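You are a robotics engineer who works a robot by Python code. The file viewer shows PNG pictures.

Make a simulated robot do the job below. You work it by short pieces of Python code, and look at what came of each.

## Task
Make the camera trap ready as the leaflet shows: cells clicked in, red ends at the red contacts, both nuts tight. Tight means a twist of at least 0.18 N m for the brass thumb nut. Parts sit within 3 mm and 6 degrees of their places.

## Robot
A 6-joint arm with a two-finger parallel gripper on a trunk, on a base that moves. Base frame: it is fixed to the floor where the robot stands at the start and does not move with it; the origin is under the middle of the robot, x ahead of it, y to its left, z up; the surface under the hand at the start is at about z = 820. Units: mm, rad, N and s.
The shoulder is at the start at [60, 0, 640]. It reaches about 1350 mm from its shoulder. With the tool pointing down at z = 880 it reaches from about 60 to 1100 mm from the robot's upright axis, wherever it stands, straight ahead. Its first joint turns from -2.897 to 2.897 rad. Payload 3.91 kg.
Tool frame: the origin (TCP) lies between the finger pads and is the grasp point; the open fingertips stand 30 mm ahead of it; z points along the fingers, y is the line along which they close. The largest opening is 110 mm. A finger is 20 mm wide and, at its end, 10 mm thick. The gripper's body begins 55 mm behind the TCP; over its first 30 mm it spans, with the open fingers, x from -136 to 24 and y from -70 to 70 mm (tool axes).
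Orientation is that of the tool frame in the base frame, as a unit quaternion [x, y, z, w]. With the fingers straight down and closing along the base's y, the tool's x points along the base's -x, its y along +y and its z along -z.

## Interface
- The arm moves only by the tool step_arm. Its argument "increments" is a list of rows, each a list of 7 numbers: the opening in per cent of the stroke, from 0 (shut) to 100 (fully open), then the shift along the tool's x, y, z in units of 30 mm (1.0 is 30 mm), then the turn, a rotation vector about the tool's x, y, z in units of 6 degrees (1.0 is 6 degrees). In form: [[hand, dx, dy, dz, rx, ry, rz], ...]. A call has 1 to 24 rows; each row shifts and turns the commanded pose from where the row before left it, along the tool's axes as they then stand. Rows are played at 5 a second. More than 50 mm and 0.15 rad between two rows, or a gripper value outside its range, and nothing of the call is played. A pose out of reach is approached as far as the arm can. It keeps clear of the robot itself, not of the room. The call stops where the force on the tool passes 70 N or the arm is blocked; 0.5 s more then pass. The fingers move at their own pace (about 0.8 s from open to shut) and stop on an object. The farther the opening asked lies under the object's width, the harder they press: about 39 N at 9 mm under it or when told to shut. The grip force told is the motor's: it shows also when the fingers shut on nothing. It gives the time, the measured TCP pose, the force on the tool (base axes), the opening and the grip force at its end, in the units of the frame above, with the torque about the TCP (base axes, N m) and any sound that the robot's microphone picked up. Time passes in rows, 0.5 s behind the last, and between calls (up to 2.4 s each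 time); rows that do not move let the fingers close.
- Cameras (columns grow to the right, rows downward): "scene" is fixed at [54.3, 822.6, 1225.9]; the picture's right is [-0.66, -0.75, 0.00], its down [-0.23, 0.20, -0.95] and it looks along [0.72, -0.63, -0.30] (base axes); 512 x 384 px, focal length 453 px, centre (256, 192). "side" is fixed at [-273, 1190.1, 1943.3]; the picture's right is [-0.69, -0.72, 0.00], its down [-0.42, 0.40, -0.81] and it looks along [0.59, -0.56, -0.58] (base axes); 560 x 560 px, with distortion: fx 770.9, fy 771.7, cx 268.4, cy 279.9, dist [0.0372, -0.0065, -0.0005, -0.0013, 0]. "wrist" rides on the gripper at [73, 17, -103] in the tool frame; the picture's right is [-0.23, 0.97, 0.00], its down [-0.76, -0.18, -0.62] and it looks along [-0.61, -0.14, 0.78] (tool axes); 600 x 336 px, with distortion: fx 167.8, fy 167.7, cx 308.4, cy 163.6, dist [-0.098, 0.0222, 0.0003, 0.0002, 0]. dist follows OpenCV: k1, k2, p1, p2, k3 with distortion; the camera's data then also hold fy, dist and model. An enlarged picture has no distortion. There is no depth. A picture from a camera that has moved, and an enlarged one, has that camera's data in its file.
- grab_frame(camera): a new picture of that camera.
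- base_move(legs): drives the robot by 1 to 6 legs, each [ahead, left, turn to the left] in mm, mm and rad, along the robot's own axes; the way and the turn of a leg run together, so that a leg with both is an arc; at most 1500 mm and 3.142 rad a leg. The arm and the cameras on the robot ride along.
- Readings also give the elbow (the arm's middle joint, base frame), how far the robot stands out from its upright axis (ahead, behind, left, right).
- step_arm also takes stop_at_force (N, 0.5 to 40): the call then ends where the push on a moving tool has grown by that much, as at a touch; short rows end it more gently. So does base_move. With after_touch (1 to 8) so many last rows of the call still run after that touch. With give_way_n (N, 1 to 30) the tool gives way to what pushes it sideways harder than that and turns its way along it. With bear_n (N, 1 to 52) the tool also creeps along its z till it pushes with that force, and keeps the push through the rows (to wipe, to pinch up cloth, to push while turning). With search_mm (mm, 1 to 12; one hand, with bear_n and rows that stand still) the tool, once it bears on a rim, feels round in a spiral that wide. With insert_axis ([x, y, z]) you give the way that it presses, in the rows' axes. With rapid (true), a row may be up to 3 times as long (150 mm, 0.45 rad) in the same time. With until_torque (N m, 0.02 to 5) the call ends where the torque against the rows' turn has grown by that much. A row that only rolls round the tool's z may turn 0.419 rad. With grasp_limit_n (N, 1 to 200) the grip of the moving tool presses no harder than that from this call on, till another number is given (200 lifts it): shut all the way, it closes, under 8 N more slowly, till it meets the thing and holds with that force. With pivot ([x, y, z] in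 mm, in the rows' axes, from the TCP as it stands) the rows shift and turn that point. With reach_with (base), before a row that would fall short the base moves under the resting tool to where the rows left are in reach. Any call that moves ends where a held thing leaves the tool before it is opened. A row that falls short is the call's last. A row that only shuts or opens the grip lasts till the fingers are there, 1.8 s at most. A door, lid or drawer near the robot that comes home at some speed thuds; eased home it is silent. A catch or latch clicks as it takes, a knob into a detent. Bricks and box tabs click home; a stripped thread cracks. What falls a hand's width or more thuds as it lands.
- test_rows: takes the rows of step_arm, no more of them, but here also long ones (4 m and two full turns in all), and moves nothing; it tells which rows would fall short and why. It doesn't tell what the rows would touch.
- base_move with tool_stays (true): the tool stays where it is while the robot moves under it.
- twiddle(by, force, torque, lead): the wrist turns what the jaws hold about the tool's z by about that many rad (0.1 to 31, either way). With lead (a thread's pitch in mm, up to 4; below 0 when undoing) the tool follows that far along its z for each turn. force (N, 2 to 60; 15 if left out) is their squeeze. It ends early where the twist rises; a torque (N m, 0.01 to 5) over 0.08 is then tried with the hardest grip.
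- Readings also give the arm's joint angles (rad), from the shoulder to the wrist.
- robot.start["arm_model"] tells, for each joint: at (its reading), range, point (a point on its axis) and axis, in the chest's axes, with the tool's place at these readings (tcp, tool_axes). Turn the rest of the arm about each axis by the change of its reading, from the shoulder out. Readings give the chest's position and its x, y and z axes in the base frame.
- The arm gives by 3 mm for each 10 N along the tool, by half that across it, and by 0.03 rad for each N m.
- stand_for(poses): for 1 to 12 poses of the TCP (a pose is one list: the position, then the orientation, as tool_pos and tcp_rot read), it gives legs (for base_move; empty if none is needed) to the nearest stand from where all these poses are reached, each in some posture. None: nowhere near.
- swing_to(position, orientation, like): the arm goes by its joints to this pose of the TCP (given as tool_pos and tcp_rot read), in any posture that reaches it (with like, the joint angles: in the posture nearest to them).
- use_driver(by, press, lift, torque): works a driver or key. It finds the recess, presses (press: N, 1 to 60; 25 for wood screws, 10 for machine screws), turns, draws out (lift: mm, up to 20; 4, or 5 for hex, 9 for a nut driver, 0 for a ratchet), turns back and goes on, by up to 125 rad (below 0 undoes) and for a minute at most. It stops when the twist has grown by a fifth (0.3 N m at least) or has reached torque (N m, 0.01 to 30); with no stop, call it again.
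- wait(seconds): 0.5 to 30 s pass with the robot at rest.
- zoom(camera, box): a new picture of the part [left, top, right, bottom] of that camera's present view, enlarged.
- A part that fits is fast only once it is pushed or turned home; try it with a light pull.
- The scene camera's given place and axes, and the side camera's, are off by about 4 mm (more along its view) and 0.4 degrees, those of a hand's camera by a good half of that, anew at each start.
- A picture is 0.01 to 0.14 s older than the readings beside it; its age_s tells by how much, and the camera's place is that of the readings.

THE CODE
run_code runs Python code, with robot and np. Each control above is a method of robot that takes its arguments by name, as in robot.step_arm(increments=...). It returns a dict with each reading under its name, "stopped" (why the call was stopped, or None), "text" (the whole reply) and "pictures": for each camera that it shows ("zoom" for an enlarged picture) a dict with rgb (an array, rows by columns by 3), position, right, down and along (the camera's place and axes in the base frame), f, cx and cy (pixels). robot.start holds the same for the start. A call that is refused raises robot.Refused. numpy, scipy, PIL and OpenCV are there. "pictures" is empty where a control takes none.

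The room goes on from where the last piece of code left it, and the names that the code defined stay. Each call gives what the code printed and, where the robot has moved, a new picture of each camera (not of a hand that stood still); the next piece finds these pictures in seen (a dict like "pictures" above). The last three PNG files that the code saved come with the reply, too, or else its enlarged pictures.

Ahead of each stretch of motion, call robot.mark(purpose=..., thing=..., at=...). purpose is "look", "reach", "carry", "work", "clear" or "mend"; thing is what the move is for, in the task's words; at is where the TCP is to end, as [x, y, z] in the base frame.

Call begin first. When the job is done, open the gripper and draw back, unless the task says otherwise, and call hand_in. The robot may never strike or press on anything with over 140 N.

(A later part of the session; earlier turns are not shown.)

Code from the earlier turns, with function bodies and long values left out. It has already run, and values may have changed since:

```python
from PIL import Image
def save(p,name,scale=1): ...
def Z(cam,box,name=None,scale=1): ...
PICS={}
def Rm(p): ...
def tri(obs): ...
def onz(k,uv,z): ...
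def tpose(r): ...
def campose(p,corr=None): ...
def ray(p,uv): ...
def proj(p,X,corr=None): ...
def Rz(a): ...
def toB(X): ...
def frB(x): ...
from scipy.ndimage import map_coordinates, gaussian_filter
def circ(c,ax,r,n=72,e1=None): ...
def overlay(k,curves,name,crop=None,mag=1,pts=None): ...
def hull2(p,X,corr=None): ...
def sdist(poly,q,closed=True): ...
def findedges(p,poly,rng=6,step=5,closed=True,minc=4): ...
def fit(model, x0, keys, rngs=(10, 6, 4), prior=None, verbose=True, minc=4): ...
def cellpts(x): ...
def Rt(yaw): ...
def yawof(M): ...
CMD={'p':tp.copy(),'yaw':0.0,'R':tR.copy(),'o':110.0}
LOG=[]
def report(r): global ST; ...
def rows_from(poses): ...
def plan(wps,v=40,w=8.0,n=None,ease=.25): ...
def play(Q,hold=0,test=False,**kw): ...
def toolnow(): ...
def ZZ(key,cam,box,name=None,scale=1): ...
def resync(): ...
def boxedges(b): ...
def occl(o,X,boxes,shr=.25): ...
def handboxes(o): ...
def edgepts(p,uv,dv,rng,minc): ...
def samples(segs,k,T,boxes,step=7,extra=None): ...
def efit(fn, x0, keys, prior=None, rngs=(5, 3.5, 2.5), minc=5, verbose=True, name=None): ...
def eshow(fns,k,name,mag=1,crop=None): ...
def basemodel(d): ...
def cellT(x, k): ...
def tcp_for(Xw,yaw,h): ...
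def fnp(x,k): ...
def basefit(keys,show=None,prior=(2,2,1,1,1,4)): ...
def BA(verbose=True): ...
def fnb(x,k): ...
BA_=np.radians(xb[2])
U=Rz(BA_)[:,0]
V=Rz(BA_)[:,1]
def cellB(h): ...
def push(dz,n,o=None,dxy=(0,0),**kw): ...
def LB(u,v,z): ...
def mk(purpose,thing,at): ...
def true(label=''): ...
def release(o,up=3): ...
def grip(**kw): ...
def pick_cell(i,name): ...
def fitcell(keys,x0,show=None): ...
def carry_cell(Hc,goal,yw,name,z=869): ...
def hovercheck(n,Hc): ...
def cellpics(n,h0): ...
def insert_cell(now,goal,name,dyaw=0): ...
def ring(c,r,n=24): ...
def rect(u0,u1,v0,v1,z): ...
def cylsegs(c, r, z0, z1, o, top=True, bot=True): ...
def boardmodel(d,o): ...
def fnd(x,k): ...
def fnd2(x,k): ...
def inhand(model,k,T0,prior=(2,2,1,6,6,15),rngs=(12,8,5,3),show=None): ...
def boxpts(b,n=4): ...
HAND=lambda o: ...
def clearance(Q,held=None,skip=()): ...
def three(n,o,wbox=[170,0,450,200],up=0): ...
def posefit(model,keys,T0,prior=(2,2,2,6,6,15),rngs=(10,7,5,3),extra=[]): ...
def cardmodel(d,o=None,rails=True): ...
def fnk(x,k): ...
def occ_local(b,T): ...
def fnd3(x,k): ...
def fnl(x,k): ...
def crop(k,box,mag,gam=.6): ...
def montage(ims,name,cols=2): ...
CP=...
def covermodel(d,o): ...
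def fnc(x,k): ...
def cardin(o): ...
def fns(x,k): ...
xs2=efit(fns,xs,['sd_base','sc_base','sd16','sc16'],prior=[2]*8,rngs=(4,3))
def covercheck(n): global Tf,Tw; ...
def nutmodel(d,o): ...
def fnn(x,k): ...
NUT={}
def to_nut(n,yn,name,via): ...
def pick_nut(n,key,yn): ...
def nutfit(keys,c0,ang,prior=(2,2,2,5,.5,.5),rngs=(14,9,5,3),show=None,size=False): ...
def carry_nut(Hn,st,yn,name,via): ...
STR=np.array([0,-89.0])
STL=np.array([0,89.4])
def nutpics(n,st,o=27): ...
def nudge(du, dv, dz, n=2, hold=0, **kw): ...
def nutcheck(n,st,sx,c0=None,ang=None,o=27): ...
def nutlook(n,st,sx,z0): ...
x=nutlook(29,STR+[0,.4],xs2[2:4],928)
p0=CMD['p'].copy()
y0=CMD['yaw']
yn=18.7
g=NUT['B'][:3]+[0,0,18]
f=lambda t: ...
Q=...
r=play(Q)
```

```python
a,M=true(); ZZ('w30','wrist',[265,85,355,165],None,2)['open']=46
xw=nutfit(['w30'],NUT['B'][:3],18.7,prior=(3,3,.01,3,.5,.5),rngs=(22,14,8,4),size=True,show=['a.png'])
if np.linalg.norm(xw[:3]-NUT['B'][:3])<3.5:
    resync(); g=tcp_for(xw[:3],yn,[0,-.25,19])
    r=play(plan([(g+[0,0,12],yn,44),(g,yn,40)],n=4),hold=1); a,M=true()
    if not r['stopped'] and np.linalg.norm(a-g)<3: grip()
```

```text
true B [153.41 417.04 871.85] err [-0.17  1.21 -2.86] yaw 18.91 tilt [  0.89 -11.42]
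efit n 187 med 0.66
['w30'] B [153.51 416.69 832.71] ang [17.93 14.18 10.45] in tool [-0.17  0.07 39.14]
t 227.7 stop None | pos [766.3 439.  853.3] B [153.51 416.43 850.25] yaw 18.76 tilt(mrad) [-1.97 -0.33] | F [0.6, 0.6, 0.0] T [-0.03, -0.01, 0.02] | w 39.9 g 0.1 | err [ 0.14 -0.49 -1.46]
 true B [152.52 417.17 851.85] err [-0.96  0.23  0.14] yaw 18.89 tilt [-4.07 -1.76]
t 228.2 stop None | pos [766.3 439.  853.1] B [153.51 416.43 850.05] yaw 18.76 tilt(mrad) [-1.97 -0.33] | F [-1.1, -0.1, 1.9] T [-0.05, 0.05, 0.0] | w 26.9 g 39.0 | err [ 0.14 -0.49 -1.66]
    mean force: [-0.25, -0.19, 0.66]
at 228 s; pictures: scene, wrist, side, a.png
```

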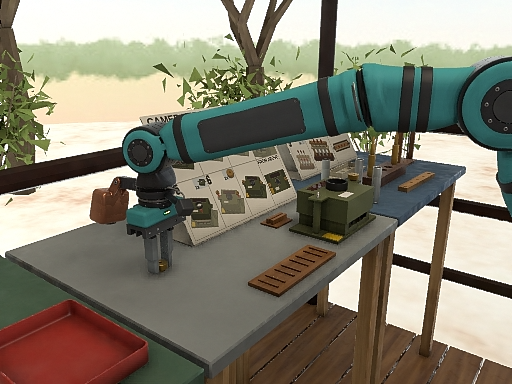

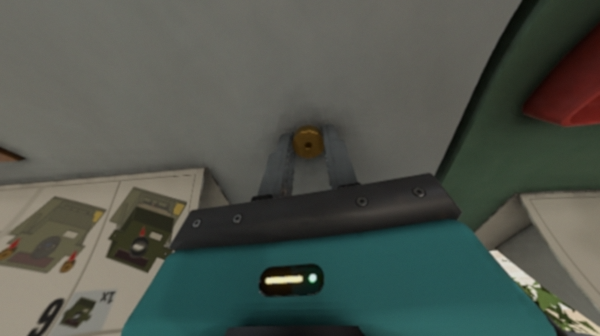

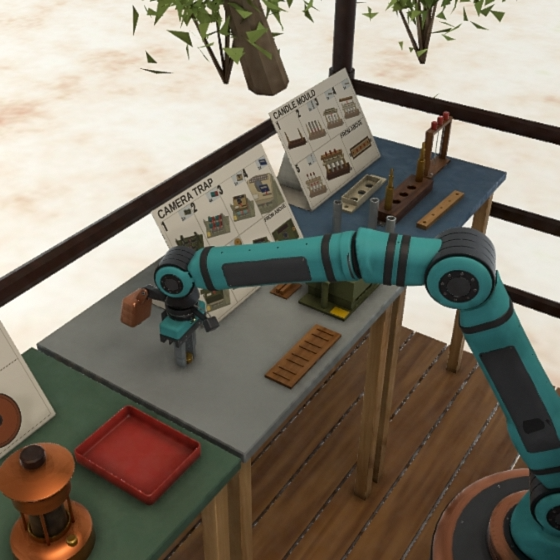

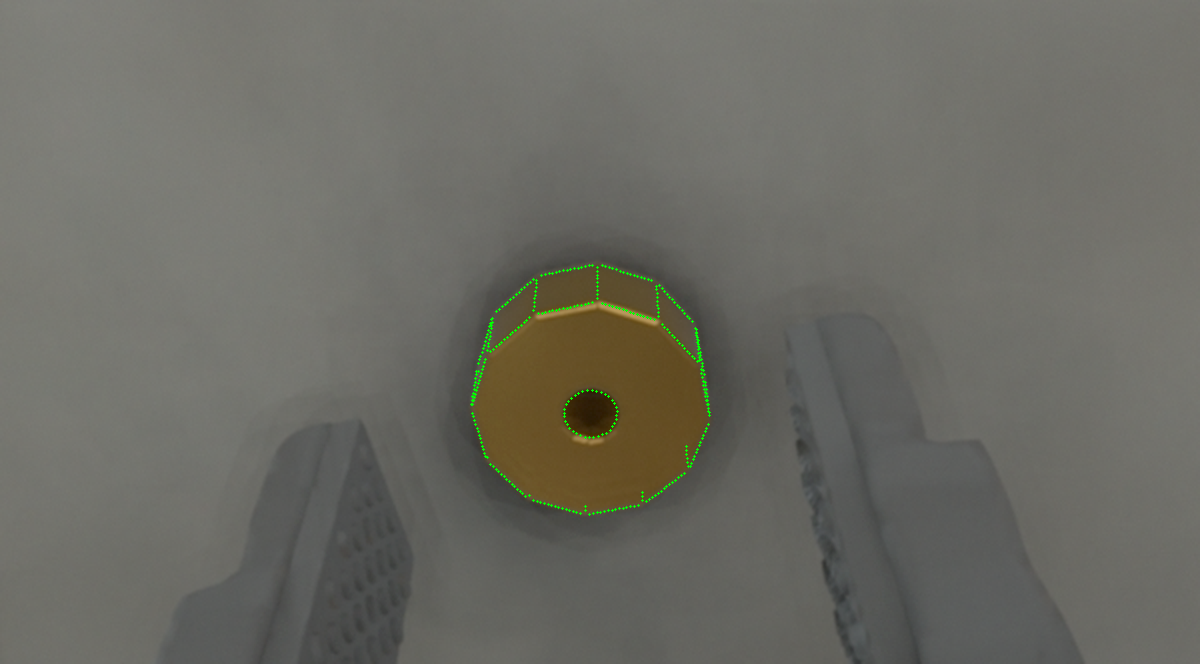

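```python
a,M=true(); ZZ('w31','wrist',[265,95,355,175],None,2)['open']=27
xw=nutfit(['w31'],xw[:3],18.7,prior=(3,3,.01,3,.5,.5),rngs=(16,10,6,4),size=True); Hn=M.T@(xw[:3]-a); Hn[1]=-.27
resync(); p0=CMD['p'].copy(); y0=CMD['yaw']; yn=105; f=lambda t:y0+(yn-y0)*t
tgt=tcp_for(LB(STL[0]+1.0,STL[1],925.3+15.8+6),yn,Hn)
Q=plan([(p0+[0,0,20],y0+1,0),(LB(110,392,915),f(.25),0),(LB(50,270,962),f(.62),0),(LB(6,112,982),f(.98),0),(tgt+[0,0,9],yn,0),(tgt,yn,0)],v=40,w=8); print(len(Q)); clearance(Q,boxpts([(-14,-14,20),(14,14,36)]))
mk('carry','second brass thumb nut',tgt-[0,0,15]); r=play(Q,hold=1); true()
```

```text
true B [152.61 417.12 851.57] err [-0.87  0.19 -0.15] yaw 18.89 tilt [-5.11 -2.97]
efit n 154 med 0.34
['w31'] B [152.49 416.8  832.71] ang [17.73 14.25 11.3 ] in tool [ 0.04 -0.28 18.85]
17
clearance {'leaflet': (79.6, 0), 'studs': (8.3, 16), 'tube': (251.1, 16), 'cover': (18.5, 16)}
t 232.8 stop None | pos [680.2  85.5 963.8] B [ -2.77  87.87 960.75] yaw 104.54 tilt(mrad) [5.25 3.52] | F [-0.6, 0.0, -1.1] T [0.0, -0.03, 0.02] | w 26.9 g 38.9 | err [-3.11 -2.24 -5.2 ]
 true B [ -2.85  87.55 962.57] err [-3.58 -1.88 -3.38] yaw 104.79 tilt [6.16 2.89]
at 233 s; pictures: scene, wrist, side, 479_zoom.png
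```

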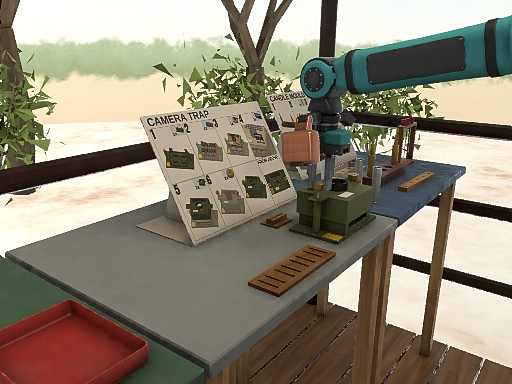

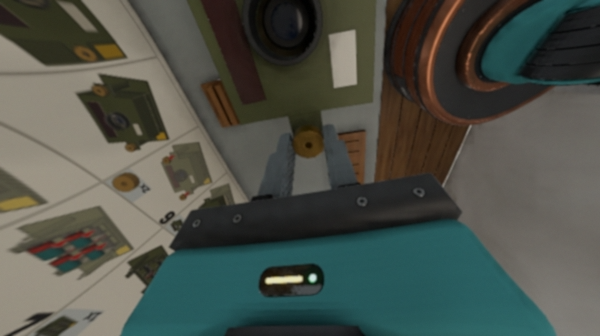

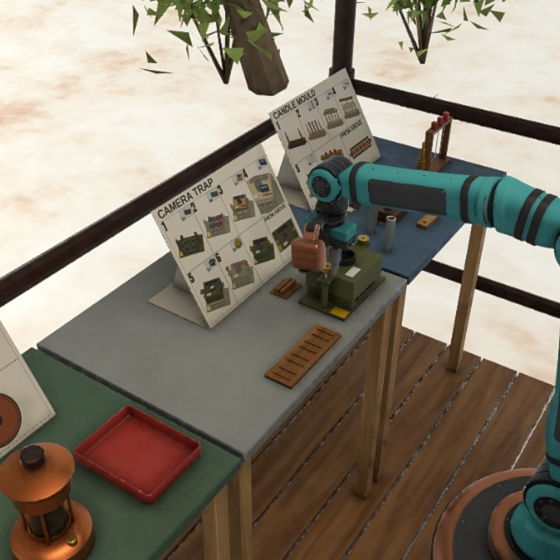

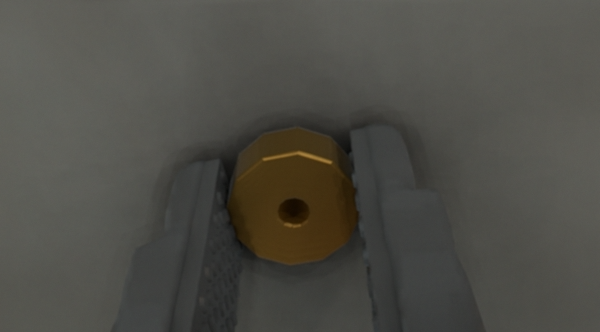

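```python
x=nutcheck(32,STL,xs2[:2])
```

```text
true B [ -2.85  87.55 962.57] err [-3.58 -1.88 -3.38] yaw 104.79 tilt [6.16 2.89]
by pose [ -2.45  87.55 943.72]
efit n 220 med 0.87
['sc32', 'sd32'] B [ -2.18  87.96 945.41] ang [107.33  13.95  10.9 ] in tool [-0.36 -0.57 17.17]
nut - stud (fixed) [-1.93 -1.84] nut bottom z 929.6113115693369
at 233 s; pictures: b.png, c.png
```

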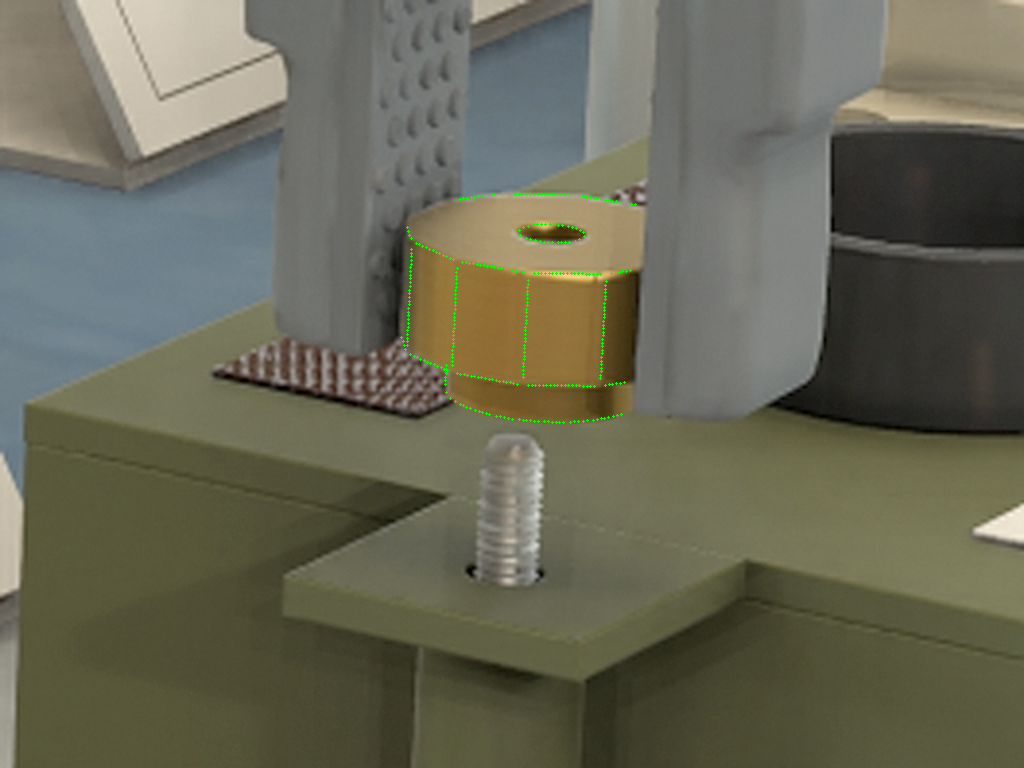

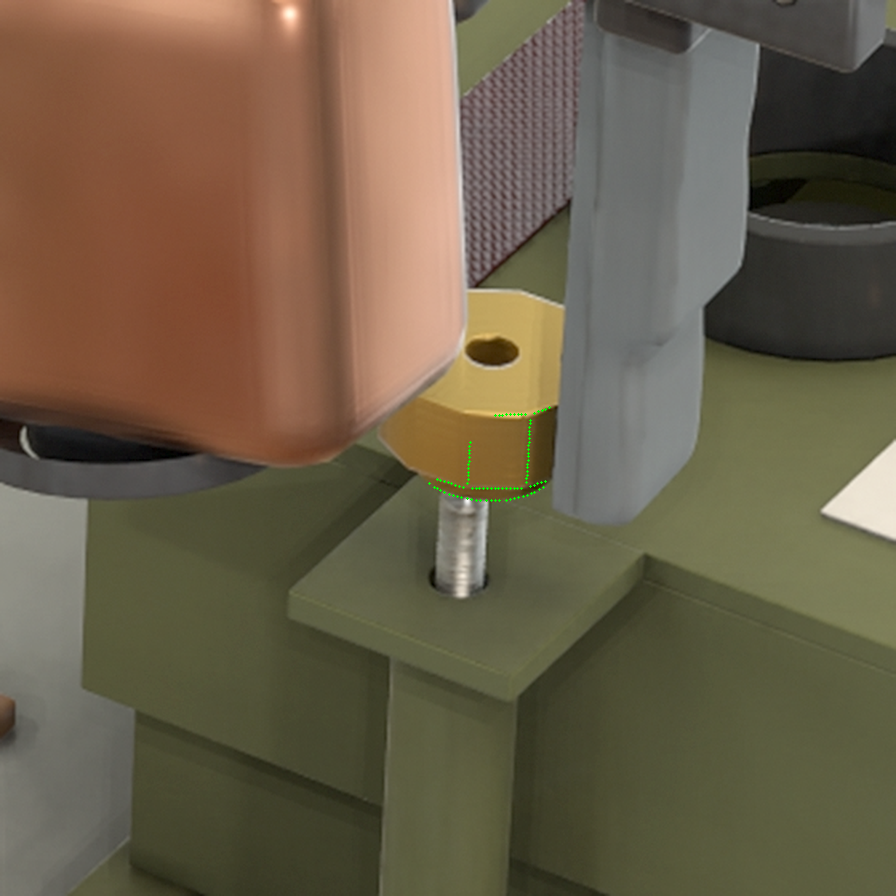

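```python
r=nudge(1.9,1.5,-2.2,2,1)
x=nutcheck(33,STL,xs2[:2],c0=LB(-.3,89.7,943),ang=106)
```

```text
t 233.7 stop None | pos [682.7  85.9 962.7] B [ -0.24  87.75 959.65] yaw 104.54 tilt(mrad) [5.25 3.52] | F [0.2, 0.0, -1.0] T [0.01, 0.0, 0.0] | w 26.9 g 38.7 | err [-2.16 -3.69 -4.1 ]
 true B [ -0.75  89.25 960.76] err [-3.38 -1.68 -2.99] yaw 104.72 tilt [7.28 2.76]
by pose [ -0.3  89.7 943. ]
efit n 218 med 1.04
['sc33', 'sd33'] B [  0.13  89.88 943.35] ang [107.58  13.95  10.9 ] in tool [-0.57 -0.77 17.42]
nut - stud (fixed) [0.38 0.08] nut bottom z 927.5475534687304
at 234 s; pictures: scene, wrist, side, b.png, c.png
```

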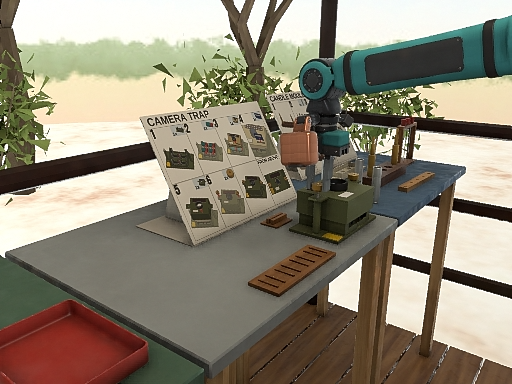

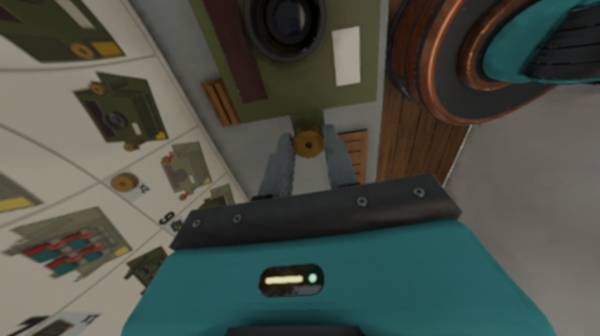

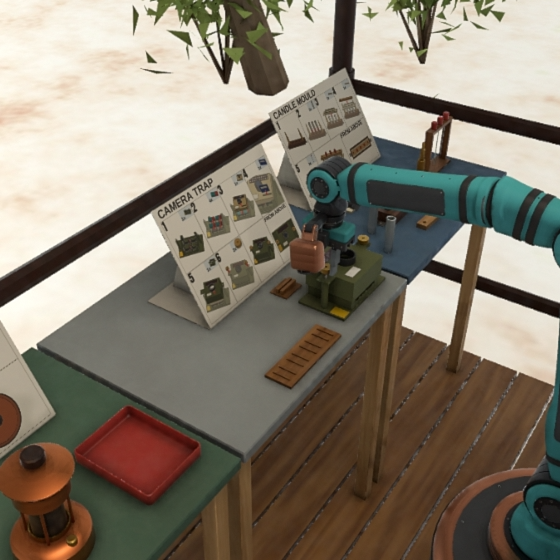

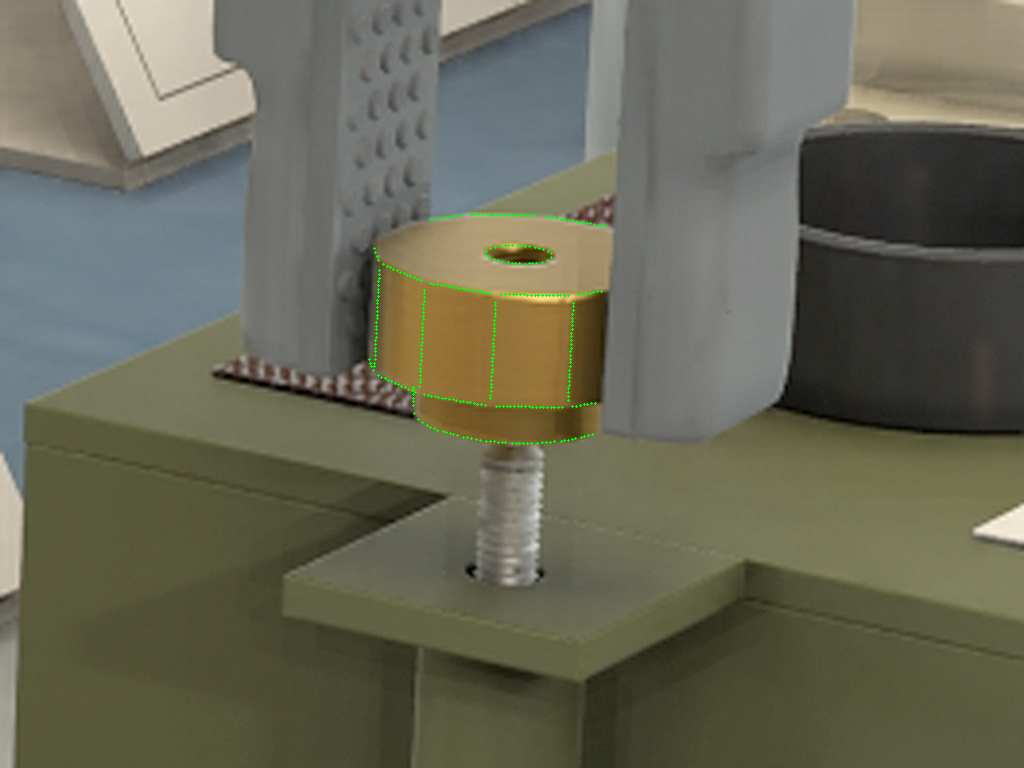

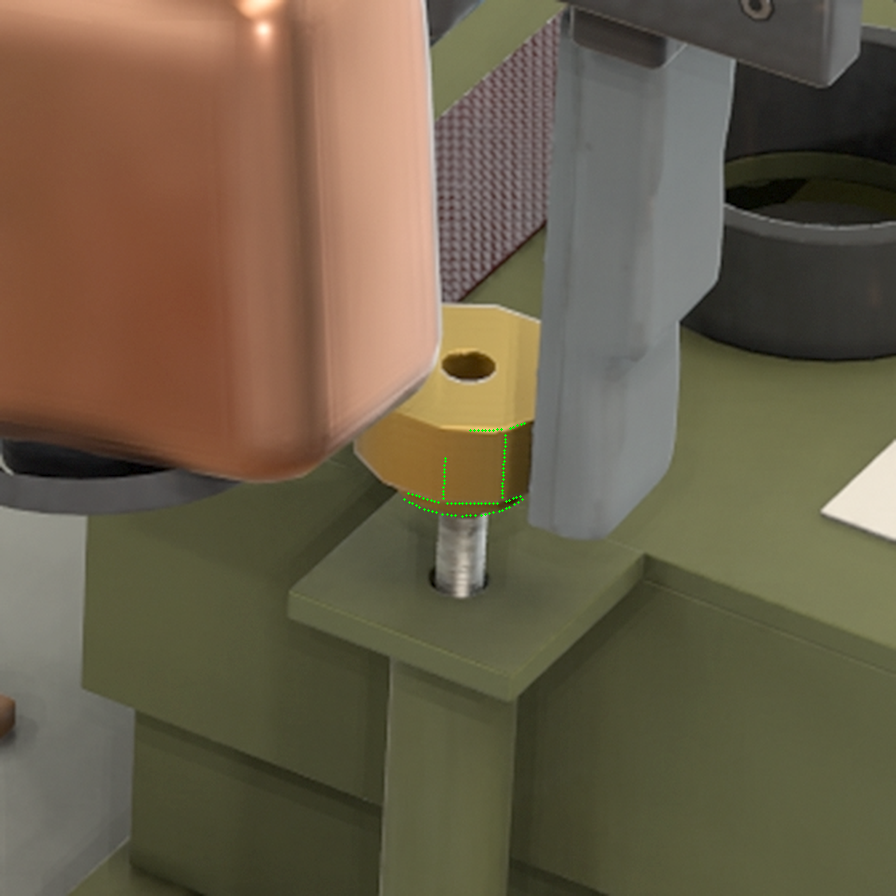

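```python
mk('work','second brass thumb nut',LB(0,89.4,946))
r=robot.step_arm(increments=[[0,0,0,2/30,0,0,0]]+[[0,0,0,0,0,0,0]]*4,bear_n=5); resync(); report(r)
```

```text
t 235.2 stop None | pos [680.9  86.2 952.4] B [ -1.94  88.41 949.35] yaw 104.70 tilt(mrad) [4.89 6.33] | F [-0.3, 0.8, -1.0] T [0.04, 0.02, 0.02] | w 26.9 g 39.2 | err [-0.13 -0.6  -0.24]
    mean force: [0.06, -0.19, -0.83]
at 235 s; pictures: scene, wrist, side
```

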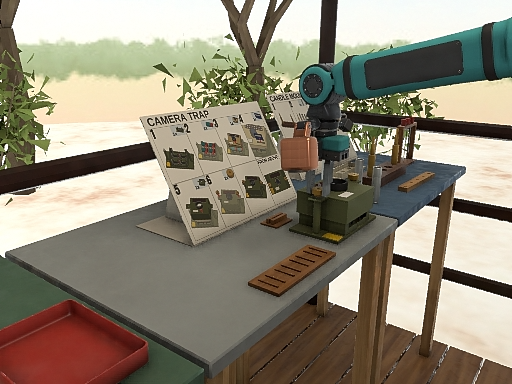

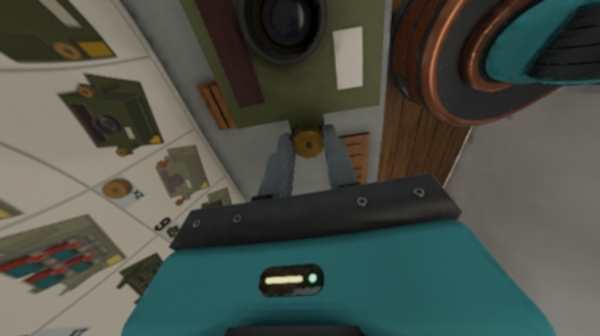

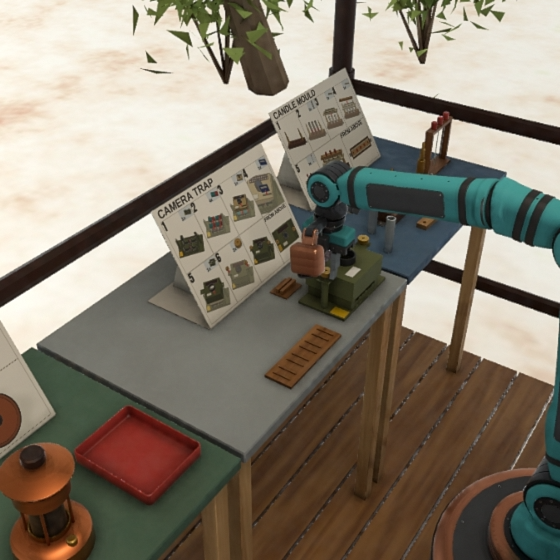

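```python
Hn=np.array([-.4,-.4,18.0]); x=nutcheck(34,STL,xs2[:2],ang=106)
```

```text
true B [ -1.69  88.97 949.59] err [0. 0. 0.] yaw 104.65 tilt [6.85 3.11]
by pose [ -1.18  89.42 931.59]
efit n 214 med 0.9
['sc34', 'sd34'] B [ -0.27  89.18 932.96] ang [107.5   13.95  10.9 ] in tool [-0.12 -1.3  16.64]
nut - stud (fixed) [-0.01 -0.63] nut bottom z 917.1553629328422
at 235 s; pictures: b.png, c.png
```

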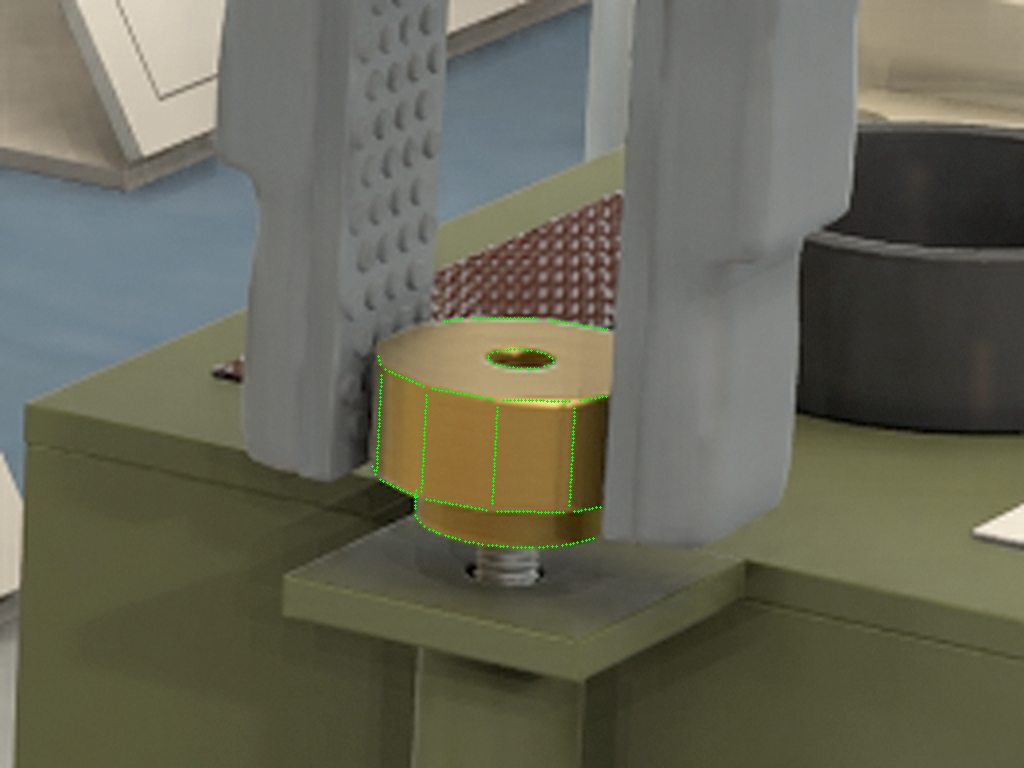

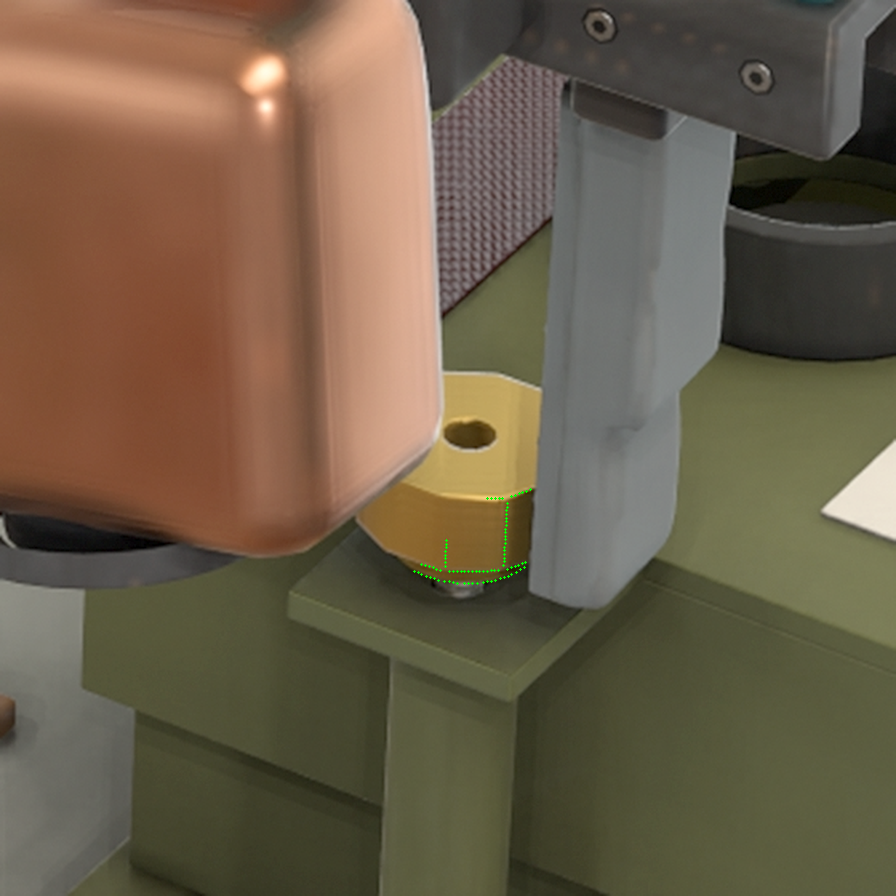

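```python
r=robot.twiddle(by=31,force=15,torque=0.27,lead=1.0); CMD['o']=r['gripper_width']; resync(); CMD['yaw']=yawof(CMD['R']); report(r)
x=nutlook(35,np.array([-.2,89.7]),xs2[:2],932.8-r.get('fingers rolled',20)/6.283)
```

```text
t 294.1 stop None | pos [683.2  88.7 948.8] B [  0.82  90.39 945.75] yaw -145.81 tilt(mrad) [8.38 6.76] | F [0.2, -0.3, 0.3] T [0.02, -0.01, 0.01] | w 42.5 g 0.0 | err [-1.38  0.72 -0.64]
    mean force: [-0.83, 0.12, -0.03]
    fingers rolled: 20.071
    strokes: 7
 true B [  2.02  89.4  946.39] err [0. 0. 0.] yaw -145.49 tilt [10.88  8.06]
efit n 153 med 0.98
['sc35', 'sd35'] B [ -0.54  89.82 929.07] ang [23.89 13.95 10.9 ] in tool [-2.44 -1.36 17.29]
efit n 193 med 1.38
['w35'] B [  1.74  90.07 929.07] ang [32.85 13.95 10.9 ] in tool [-0.24 -0.71 17.32]
nut bottom z 913.2729252446949
at 294 s; pictures: scene, wrist, side, b.png, c.png, a.png
```

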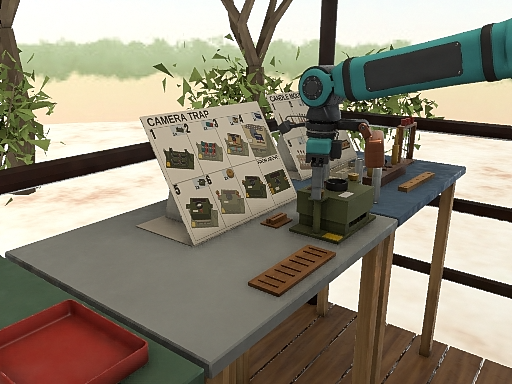

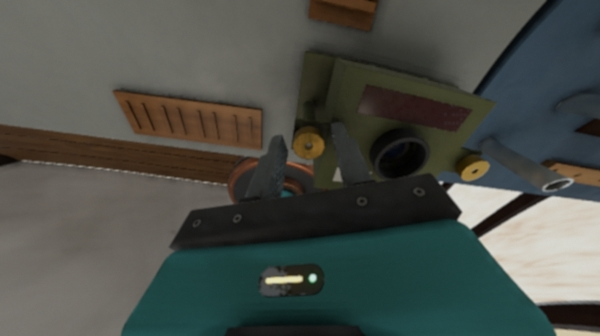

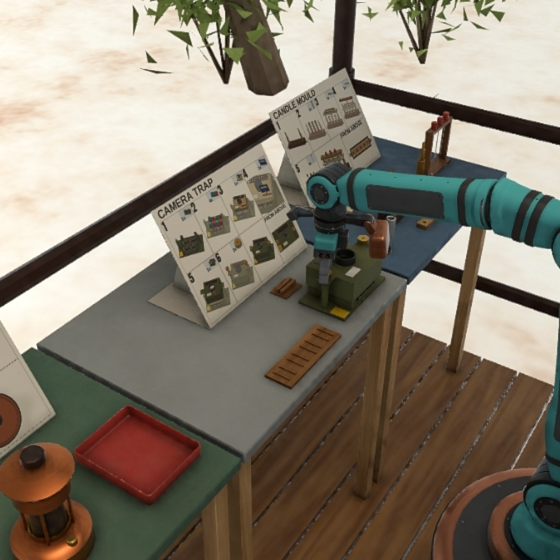

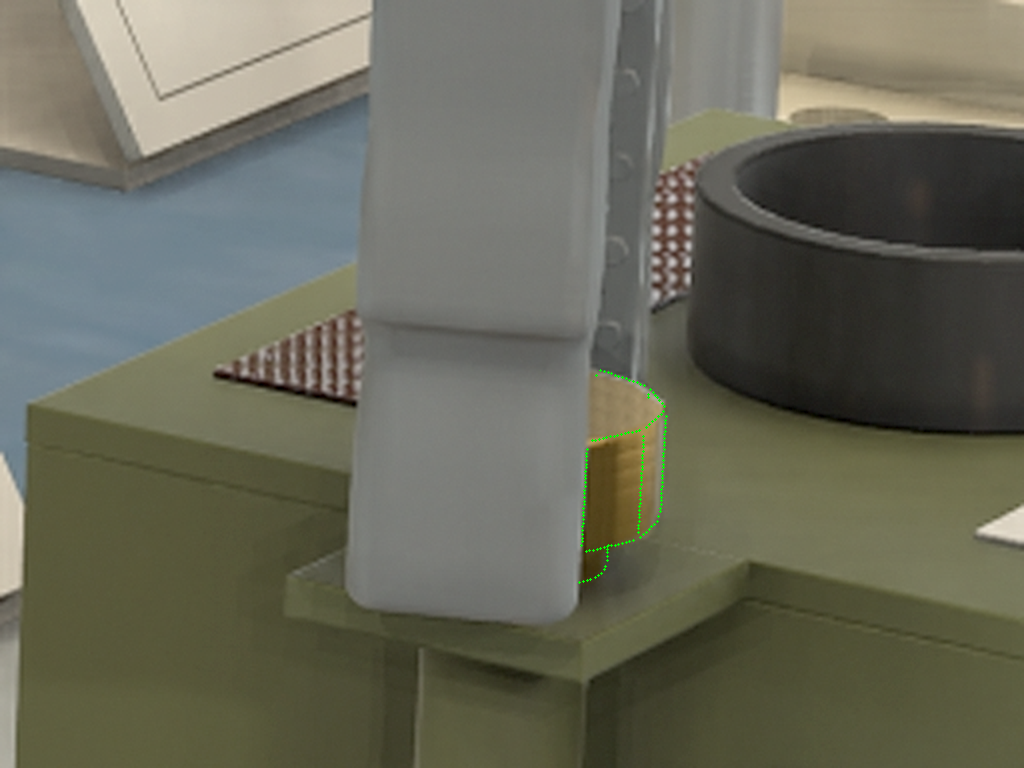

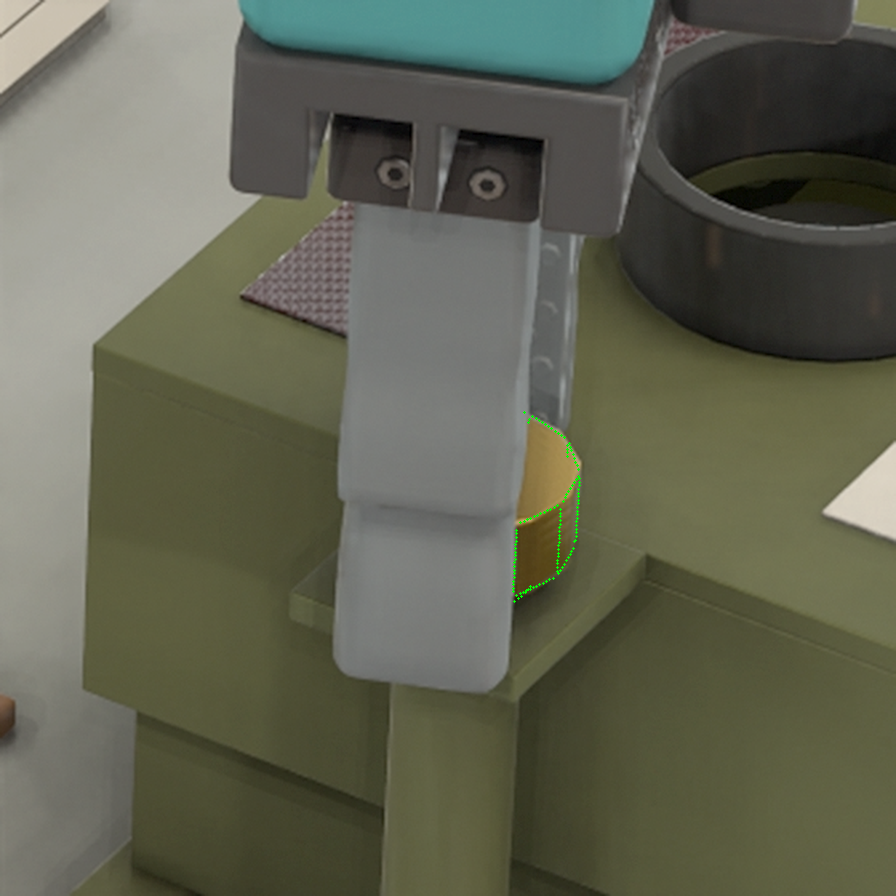

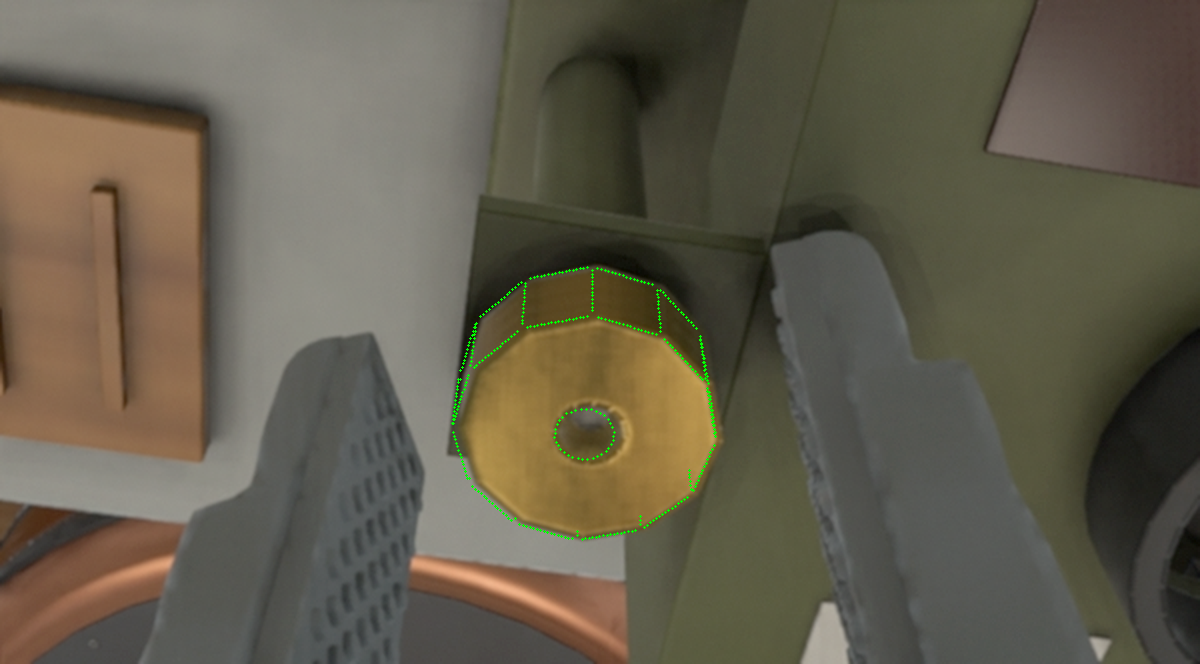

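```python
r=robot.twiddle(by=14,force=15,torque=0.27,lead=1.0); CMD['o']=r['gripper_width']; resync(); CMD['yaw']=yawof(CMD['R']); report(r)
x=nutlook(36,np.array([-.2,89.7]),xs2[:2],928.1); NUTL=x
```

```text
t 344.7 stop the twist at the wrist rose to the torque asked for | pos [681.9  87.4 948.3] B [ -0.72  89.38 945.25] yaw 32.30 tilt(mrad) [-3.59  5.21] | F [1.1, -0.1, 0.4] T [-0.02, -0.01, 0.02] | w 42.5 g 0.1 | err [-1.38 -0.42 -0.69]
    mean force: [0.05, -0.32, -0.22]
    fingers rolled: 6.144
    strokes: 6
    stopped: the twist at the wrist rose to the torque asked for
 true B [  0.72  89.51 945.94] err [0. 0. 0.] yaw 32.43 tilt [-3.02  3.39]
efit n 142 med 0.92
['sc36', 'sd36'] B [ -0.53  88.75 927.72] ang [11.4  13.95 10.9 ] in tool [ 1.42 -0.36 18.22]
efit n 197 med 0.51
['w36'] B [ -1.24  89.06 928.83] ang [19.61 13.95 10.9 ] in tool [ 1.98  0.19 17.12]
nut bottom z 911.9226976794997
at 345 s; pictures: scene, wrist, side, b.png, c.png, a.png
```

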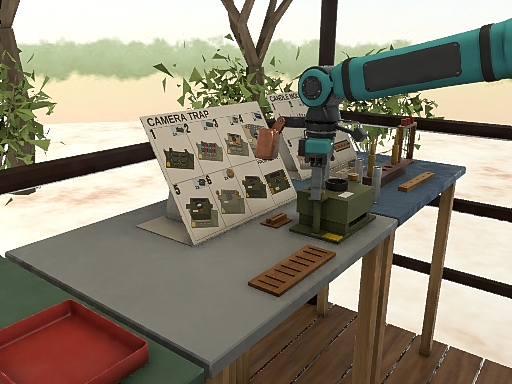

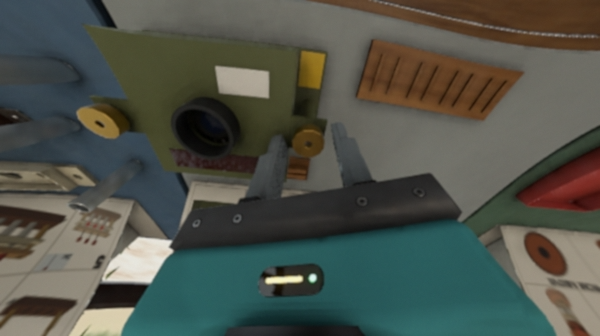

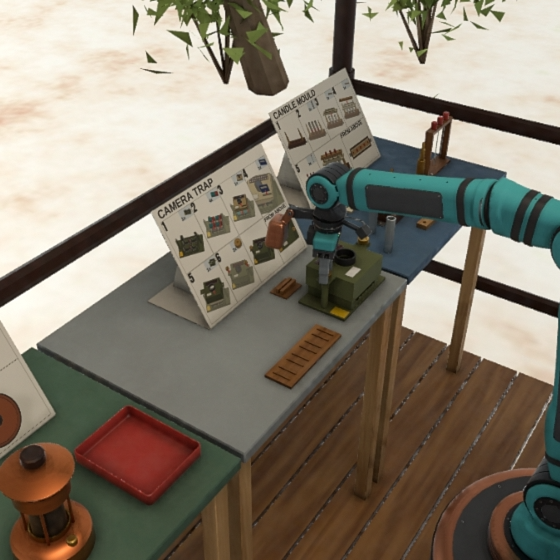

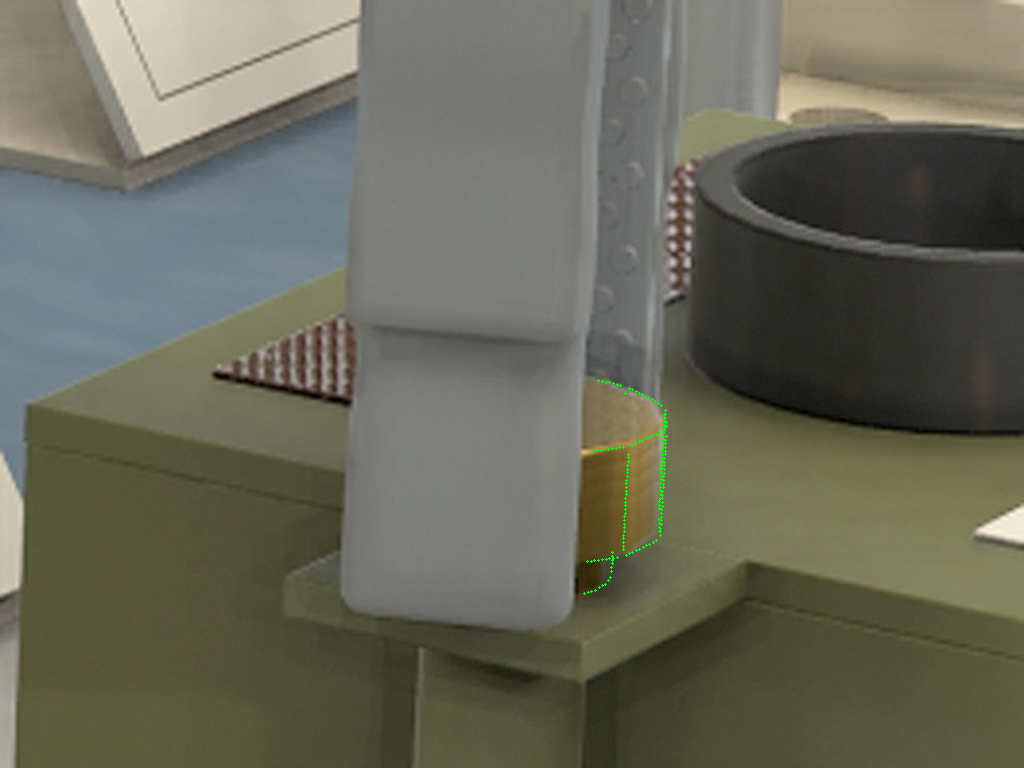

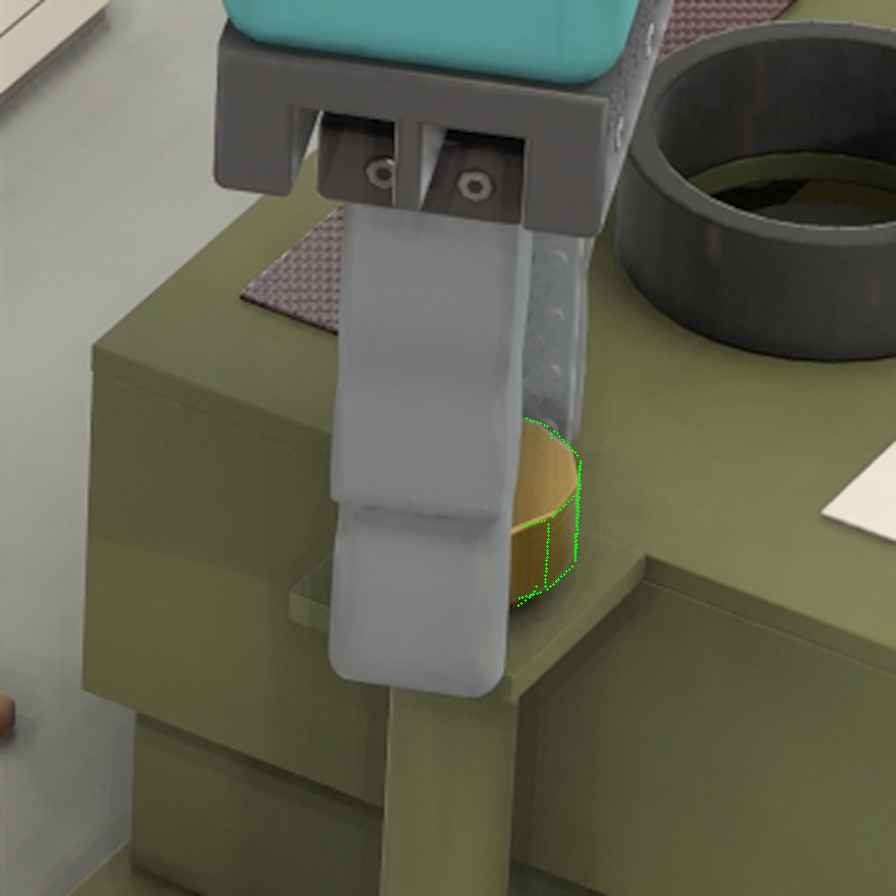

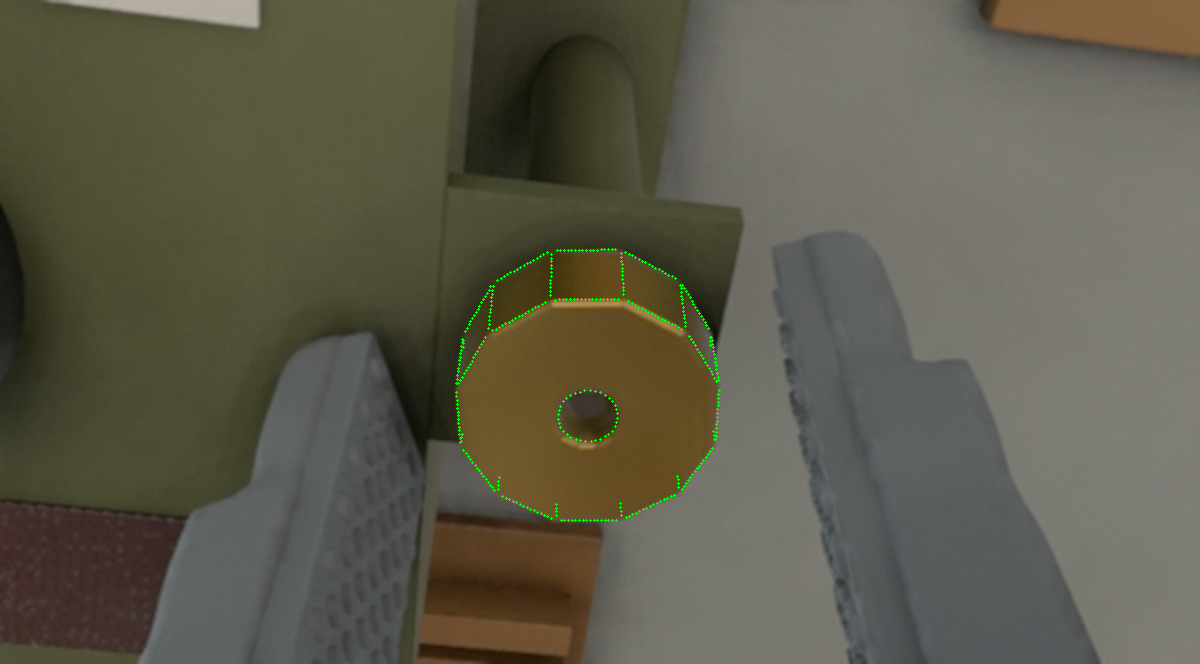

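```python
p0=CMD['p'].copy(); y0=CMD['yaw']; end=LB(-90,80,1075)
Q=plan([(p0+[0,0,25],y0,43),(LB(-25,87,1020),y0,75),(end,y0,110)],v=36); print(len(Q)); clearance(Q)
mk('clear','second brass thumb nut',end); r=play(Q,hold=1); true()
```

```text
7
clearance {'leaflet': (118.8, 0), 'studs': (20.8, 0), 'tube': (267.7, 0), 'cover': (10.1, 0)}
t 346.7 stop None | pos [ 593.6   58.4 1078.1] B [ -93.08   78.97 1075.05] yaw 32.30 tilt(mrad) [-2.23  7.69] | F [-0.2, 0.4, 0.2] T [0.02, -0.02, -0.02] | w 109.9 g 0.0 | err [-2.8  -1.63  0.05]
 true B [ -91.59   79.16 1076.36] err [-1.59 -0.84  1.36] yaw 32.51 tilt [-1.35  3.1 ]
at 347 s; pictures: scene, wrist, side
```

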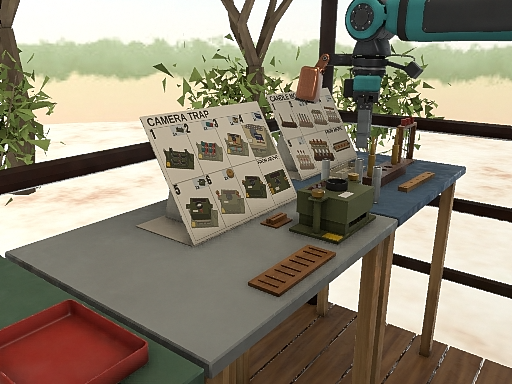

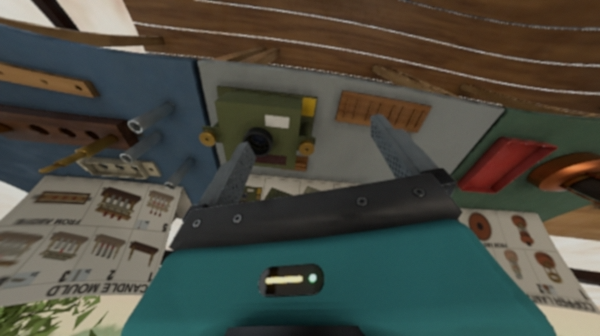

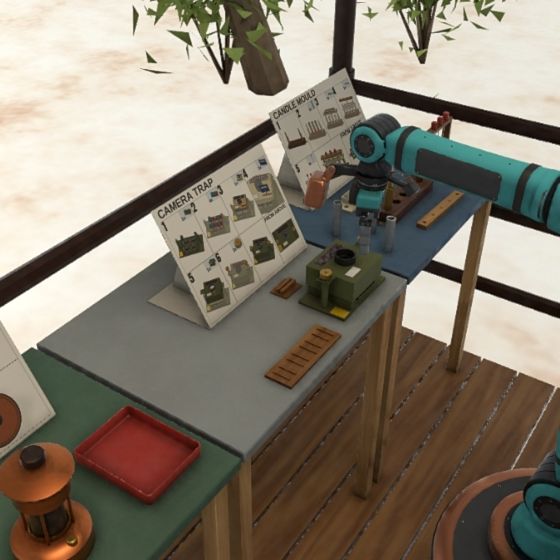

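```python
three(40,110,wbox=[220,90,400,200],up=5)
Tf,ff=posefit(lambda o:covermodel(CP,o),['sc40','sd40'],(LB(-.3,1.2,912.1),Rz(BA_)))
for n,st,an in((41,np.array([-.2,89.7]),19.6),(42,np.array([-.2,-88.6]),13.3)):
    nutpics(n,st,110); x=nutfit([f'sc{n}',f'sd{n}'],LB(*st,928),an); print('nut bottom',toB(x[:3])[2]-15.8)
save(PICS['sc40'],'a.png',2); save(PICS['w40'],'b.png',2)
ims=[]
for c in('scene','side'):
    A=robot.start['pictures'][c]['rgb'].astype(float); Bq=robot.grab_frame(camera=c)['pictures'][c]['rgb'].astype(float)
    Bq*=np.median(A/(Bq+1),axis=(0,1)); ims.append(Image.fromarray(np.clip(abs(gaussian_filter(A-Bq,(.7,.7,0)))*3,0,255).astype(np.uint8)))
montage(ims,'c.png')
print([l for t in LOG for l in t.split('\n') if 'heard' in l])
```

```text
efit n 1274 med 0.49
['sc40', 'sd40'] B [ -0.77   1.39 912.18] rot vs base (deg) [-0.04  0.05 -0.01]
efit n 405 med 1.14
['sc41', 'sd41'] B [ -0.23  89.65 927.96] ang [16.25 13.95 10.9 ] in tool [-89.07 -23.06 148.37]
nut bottom 912.1594003510555
efit n 253 med 1.01
['sc42', 'sd42'] B [ -0.96 -87.75 928.46] ang [ 8.27 13.95 10.9 ] in tool [ -25.51 -188.69  147.28]
nut bottom 912.6553856710161
['heard: snap', 'heard: snap', 'heard: snap', 'heard: snap']
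at 347 s; pictures: a.png, b.png, c.png
```

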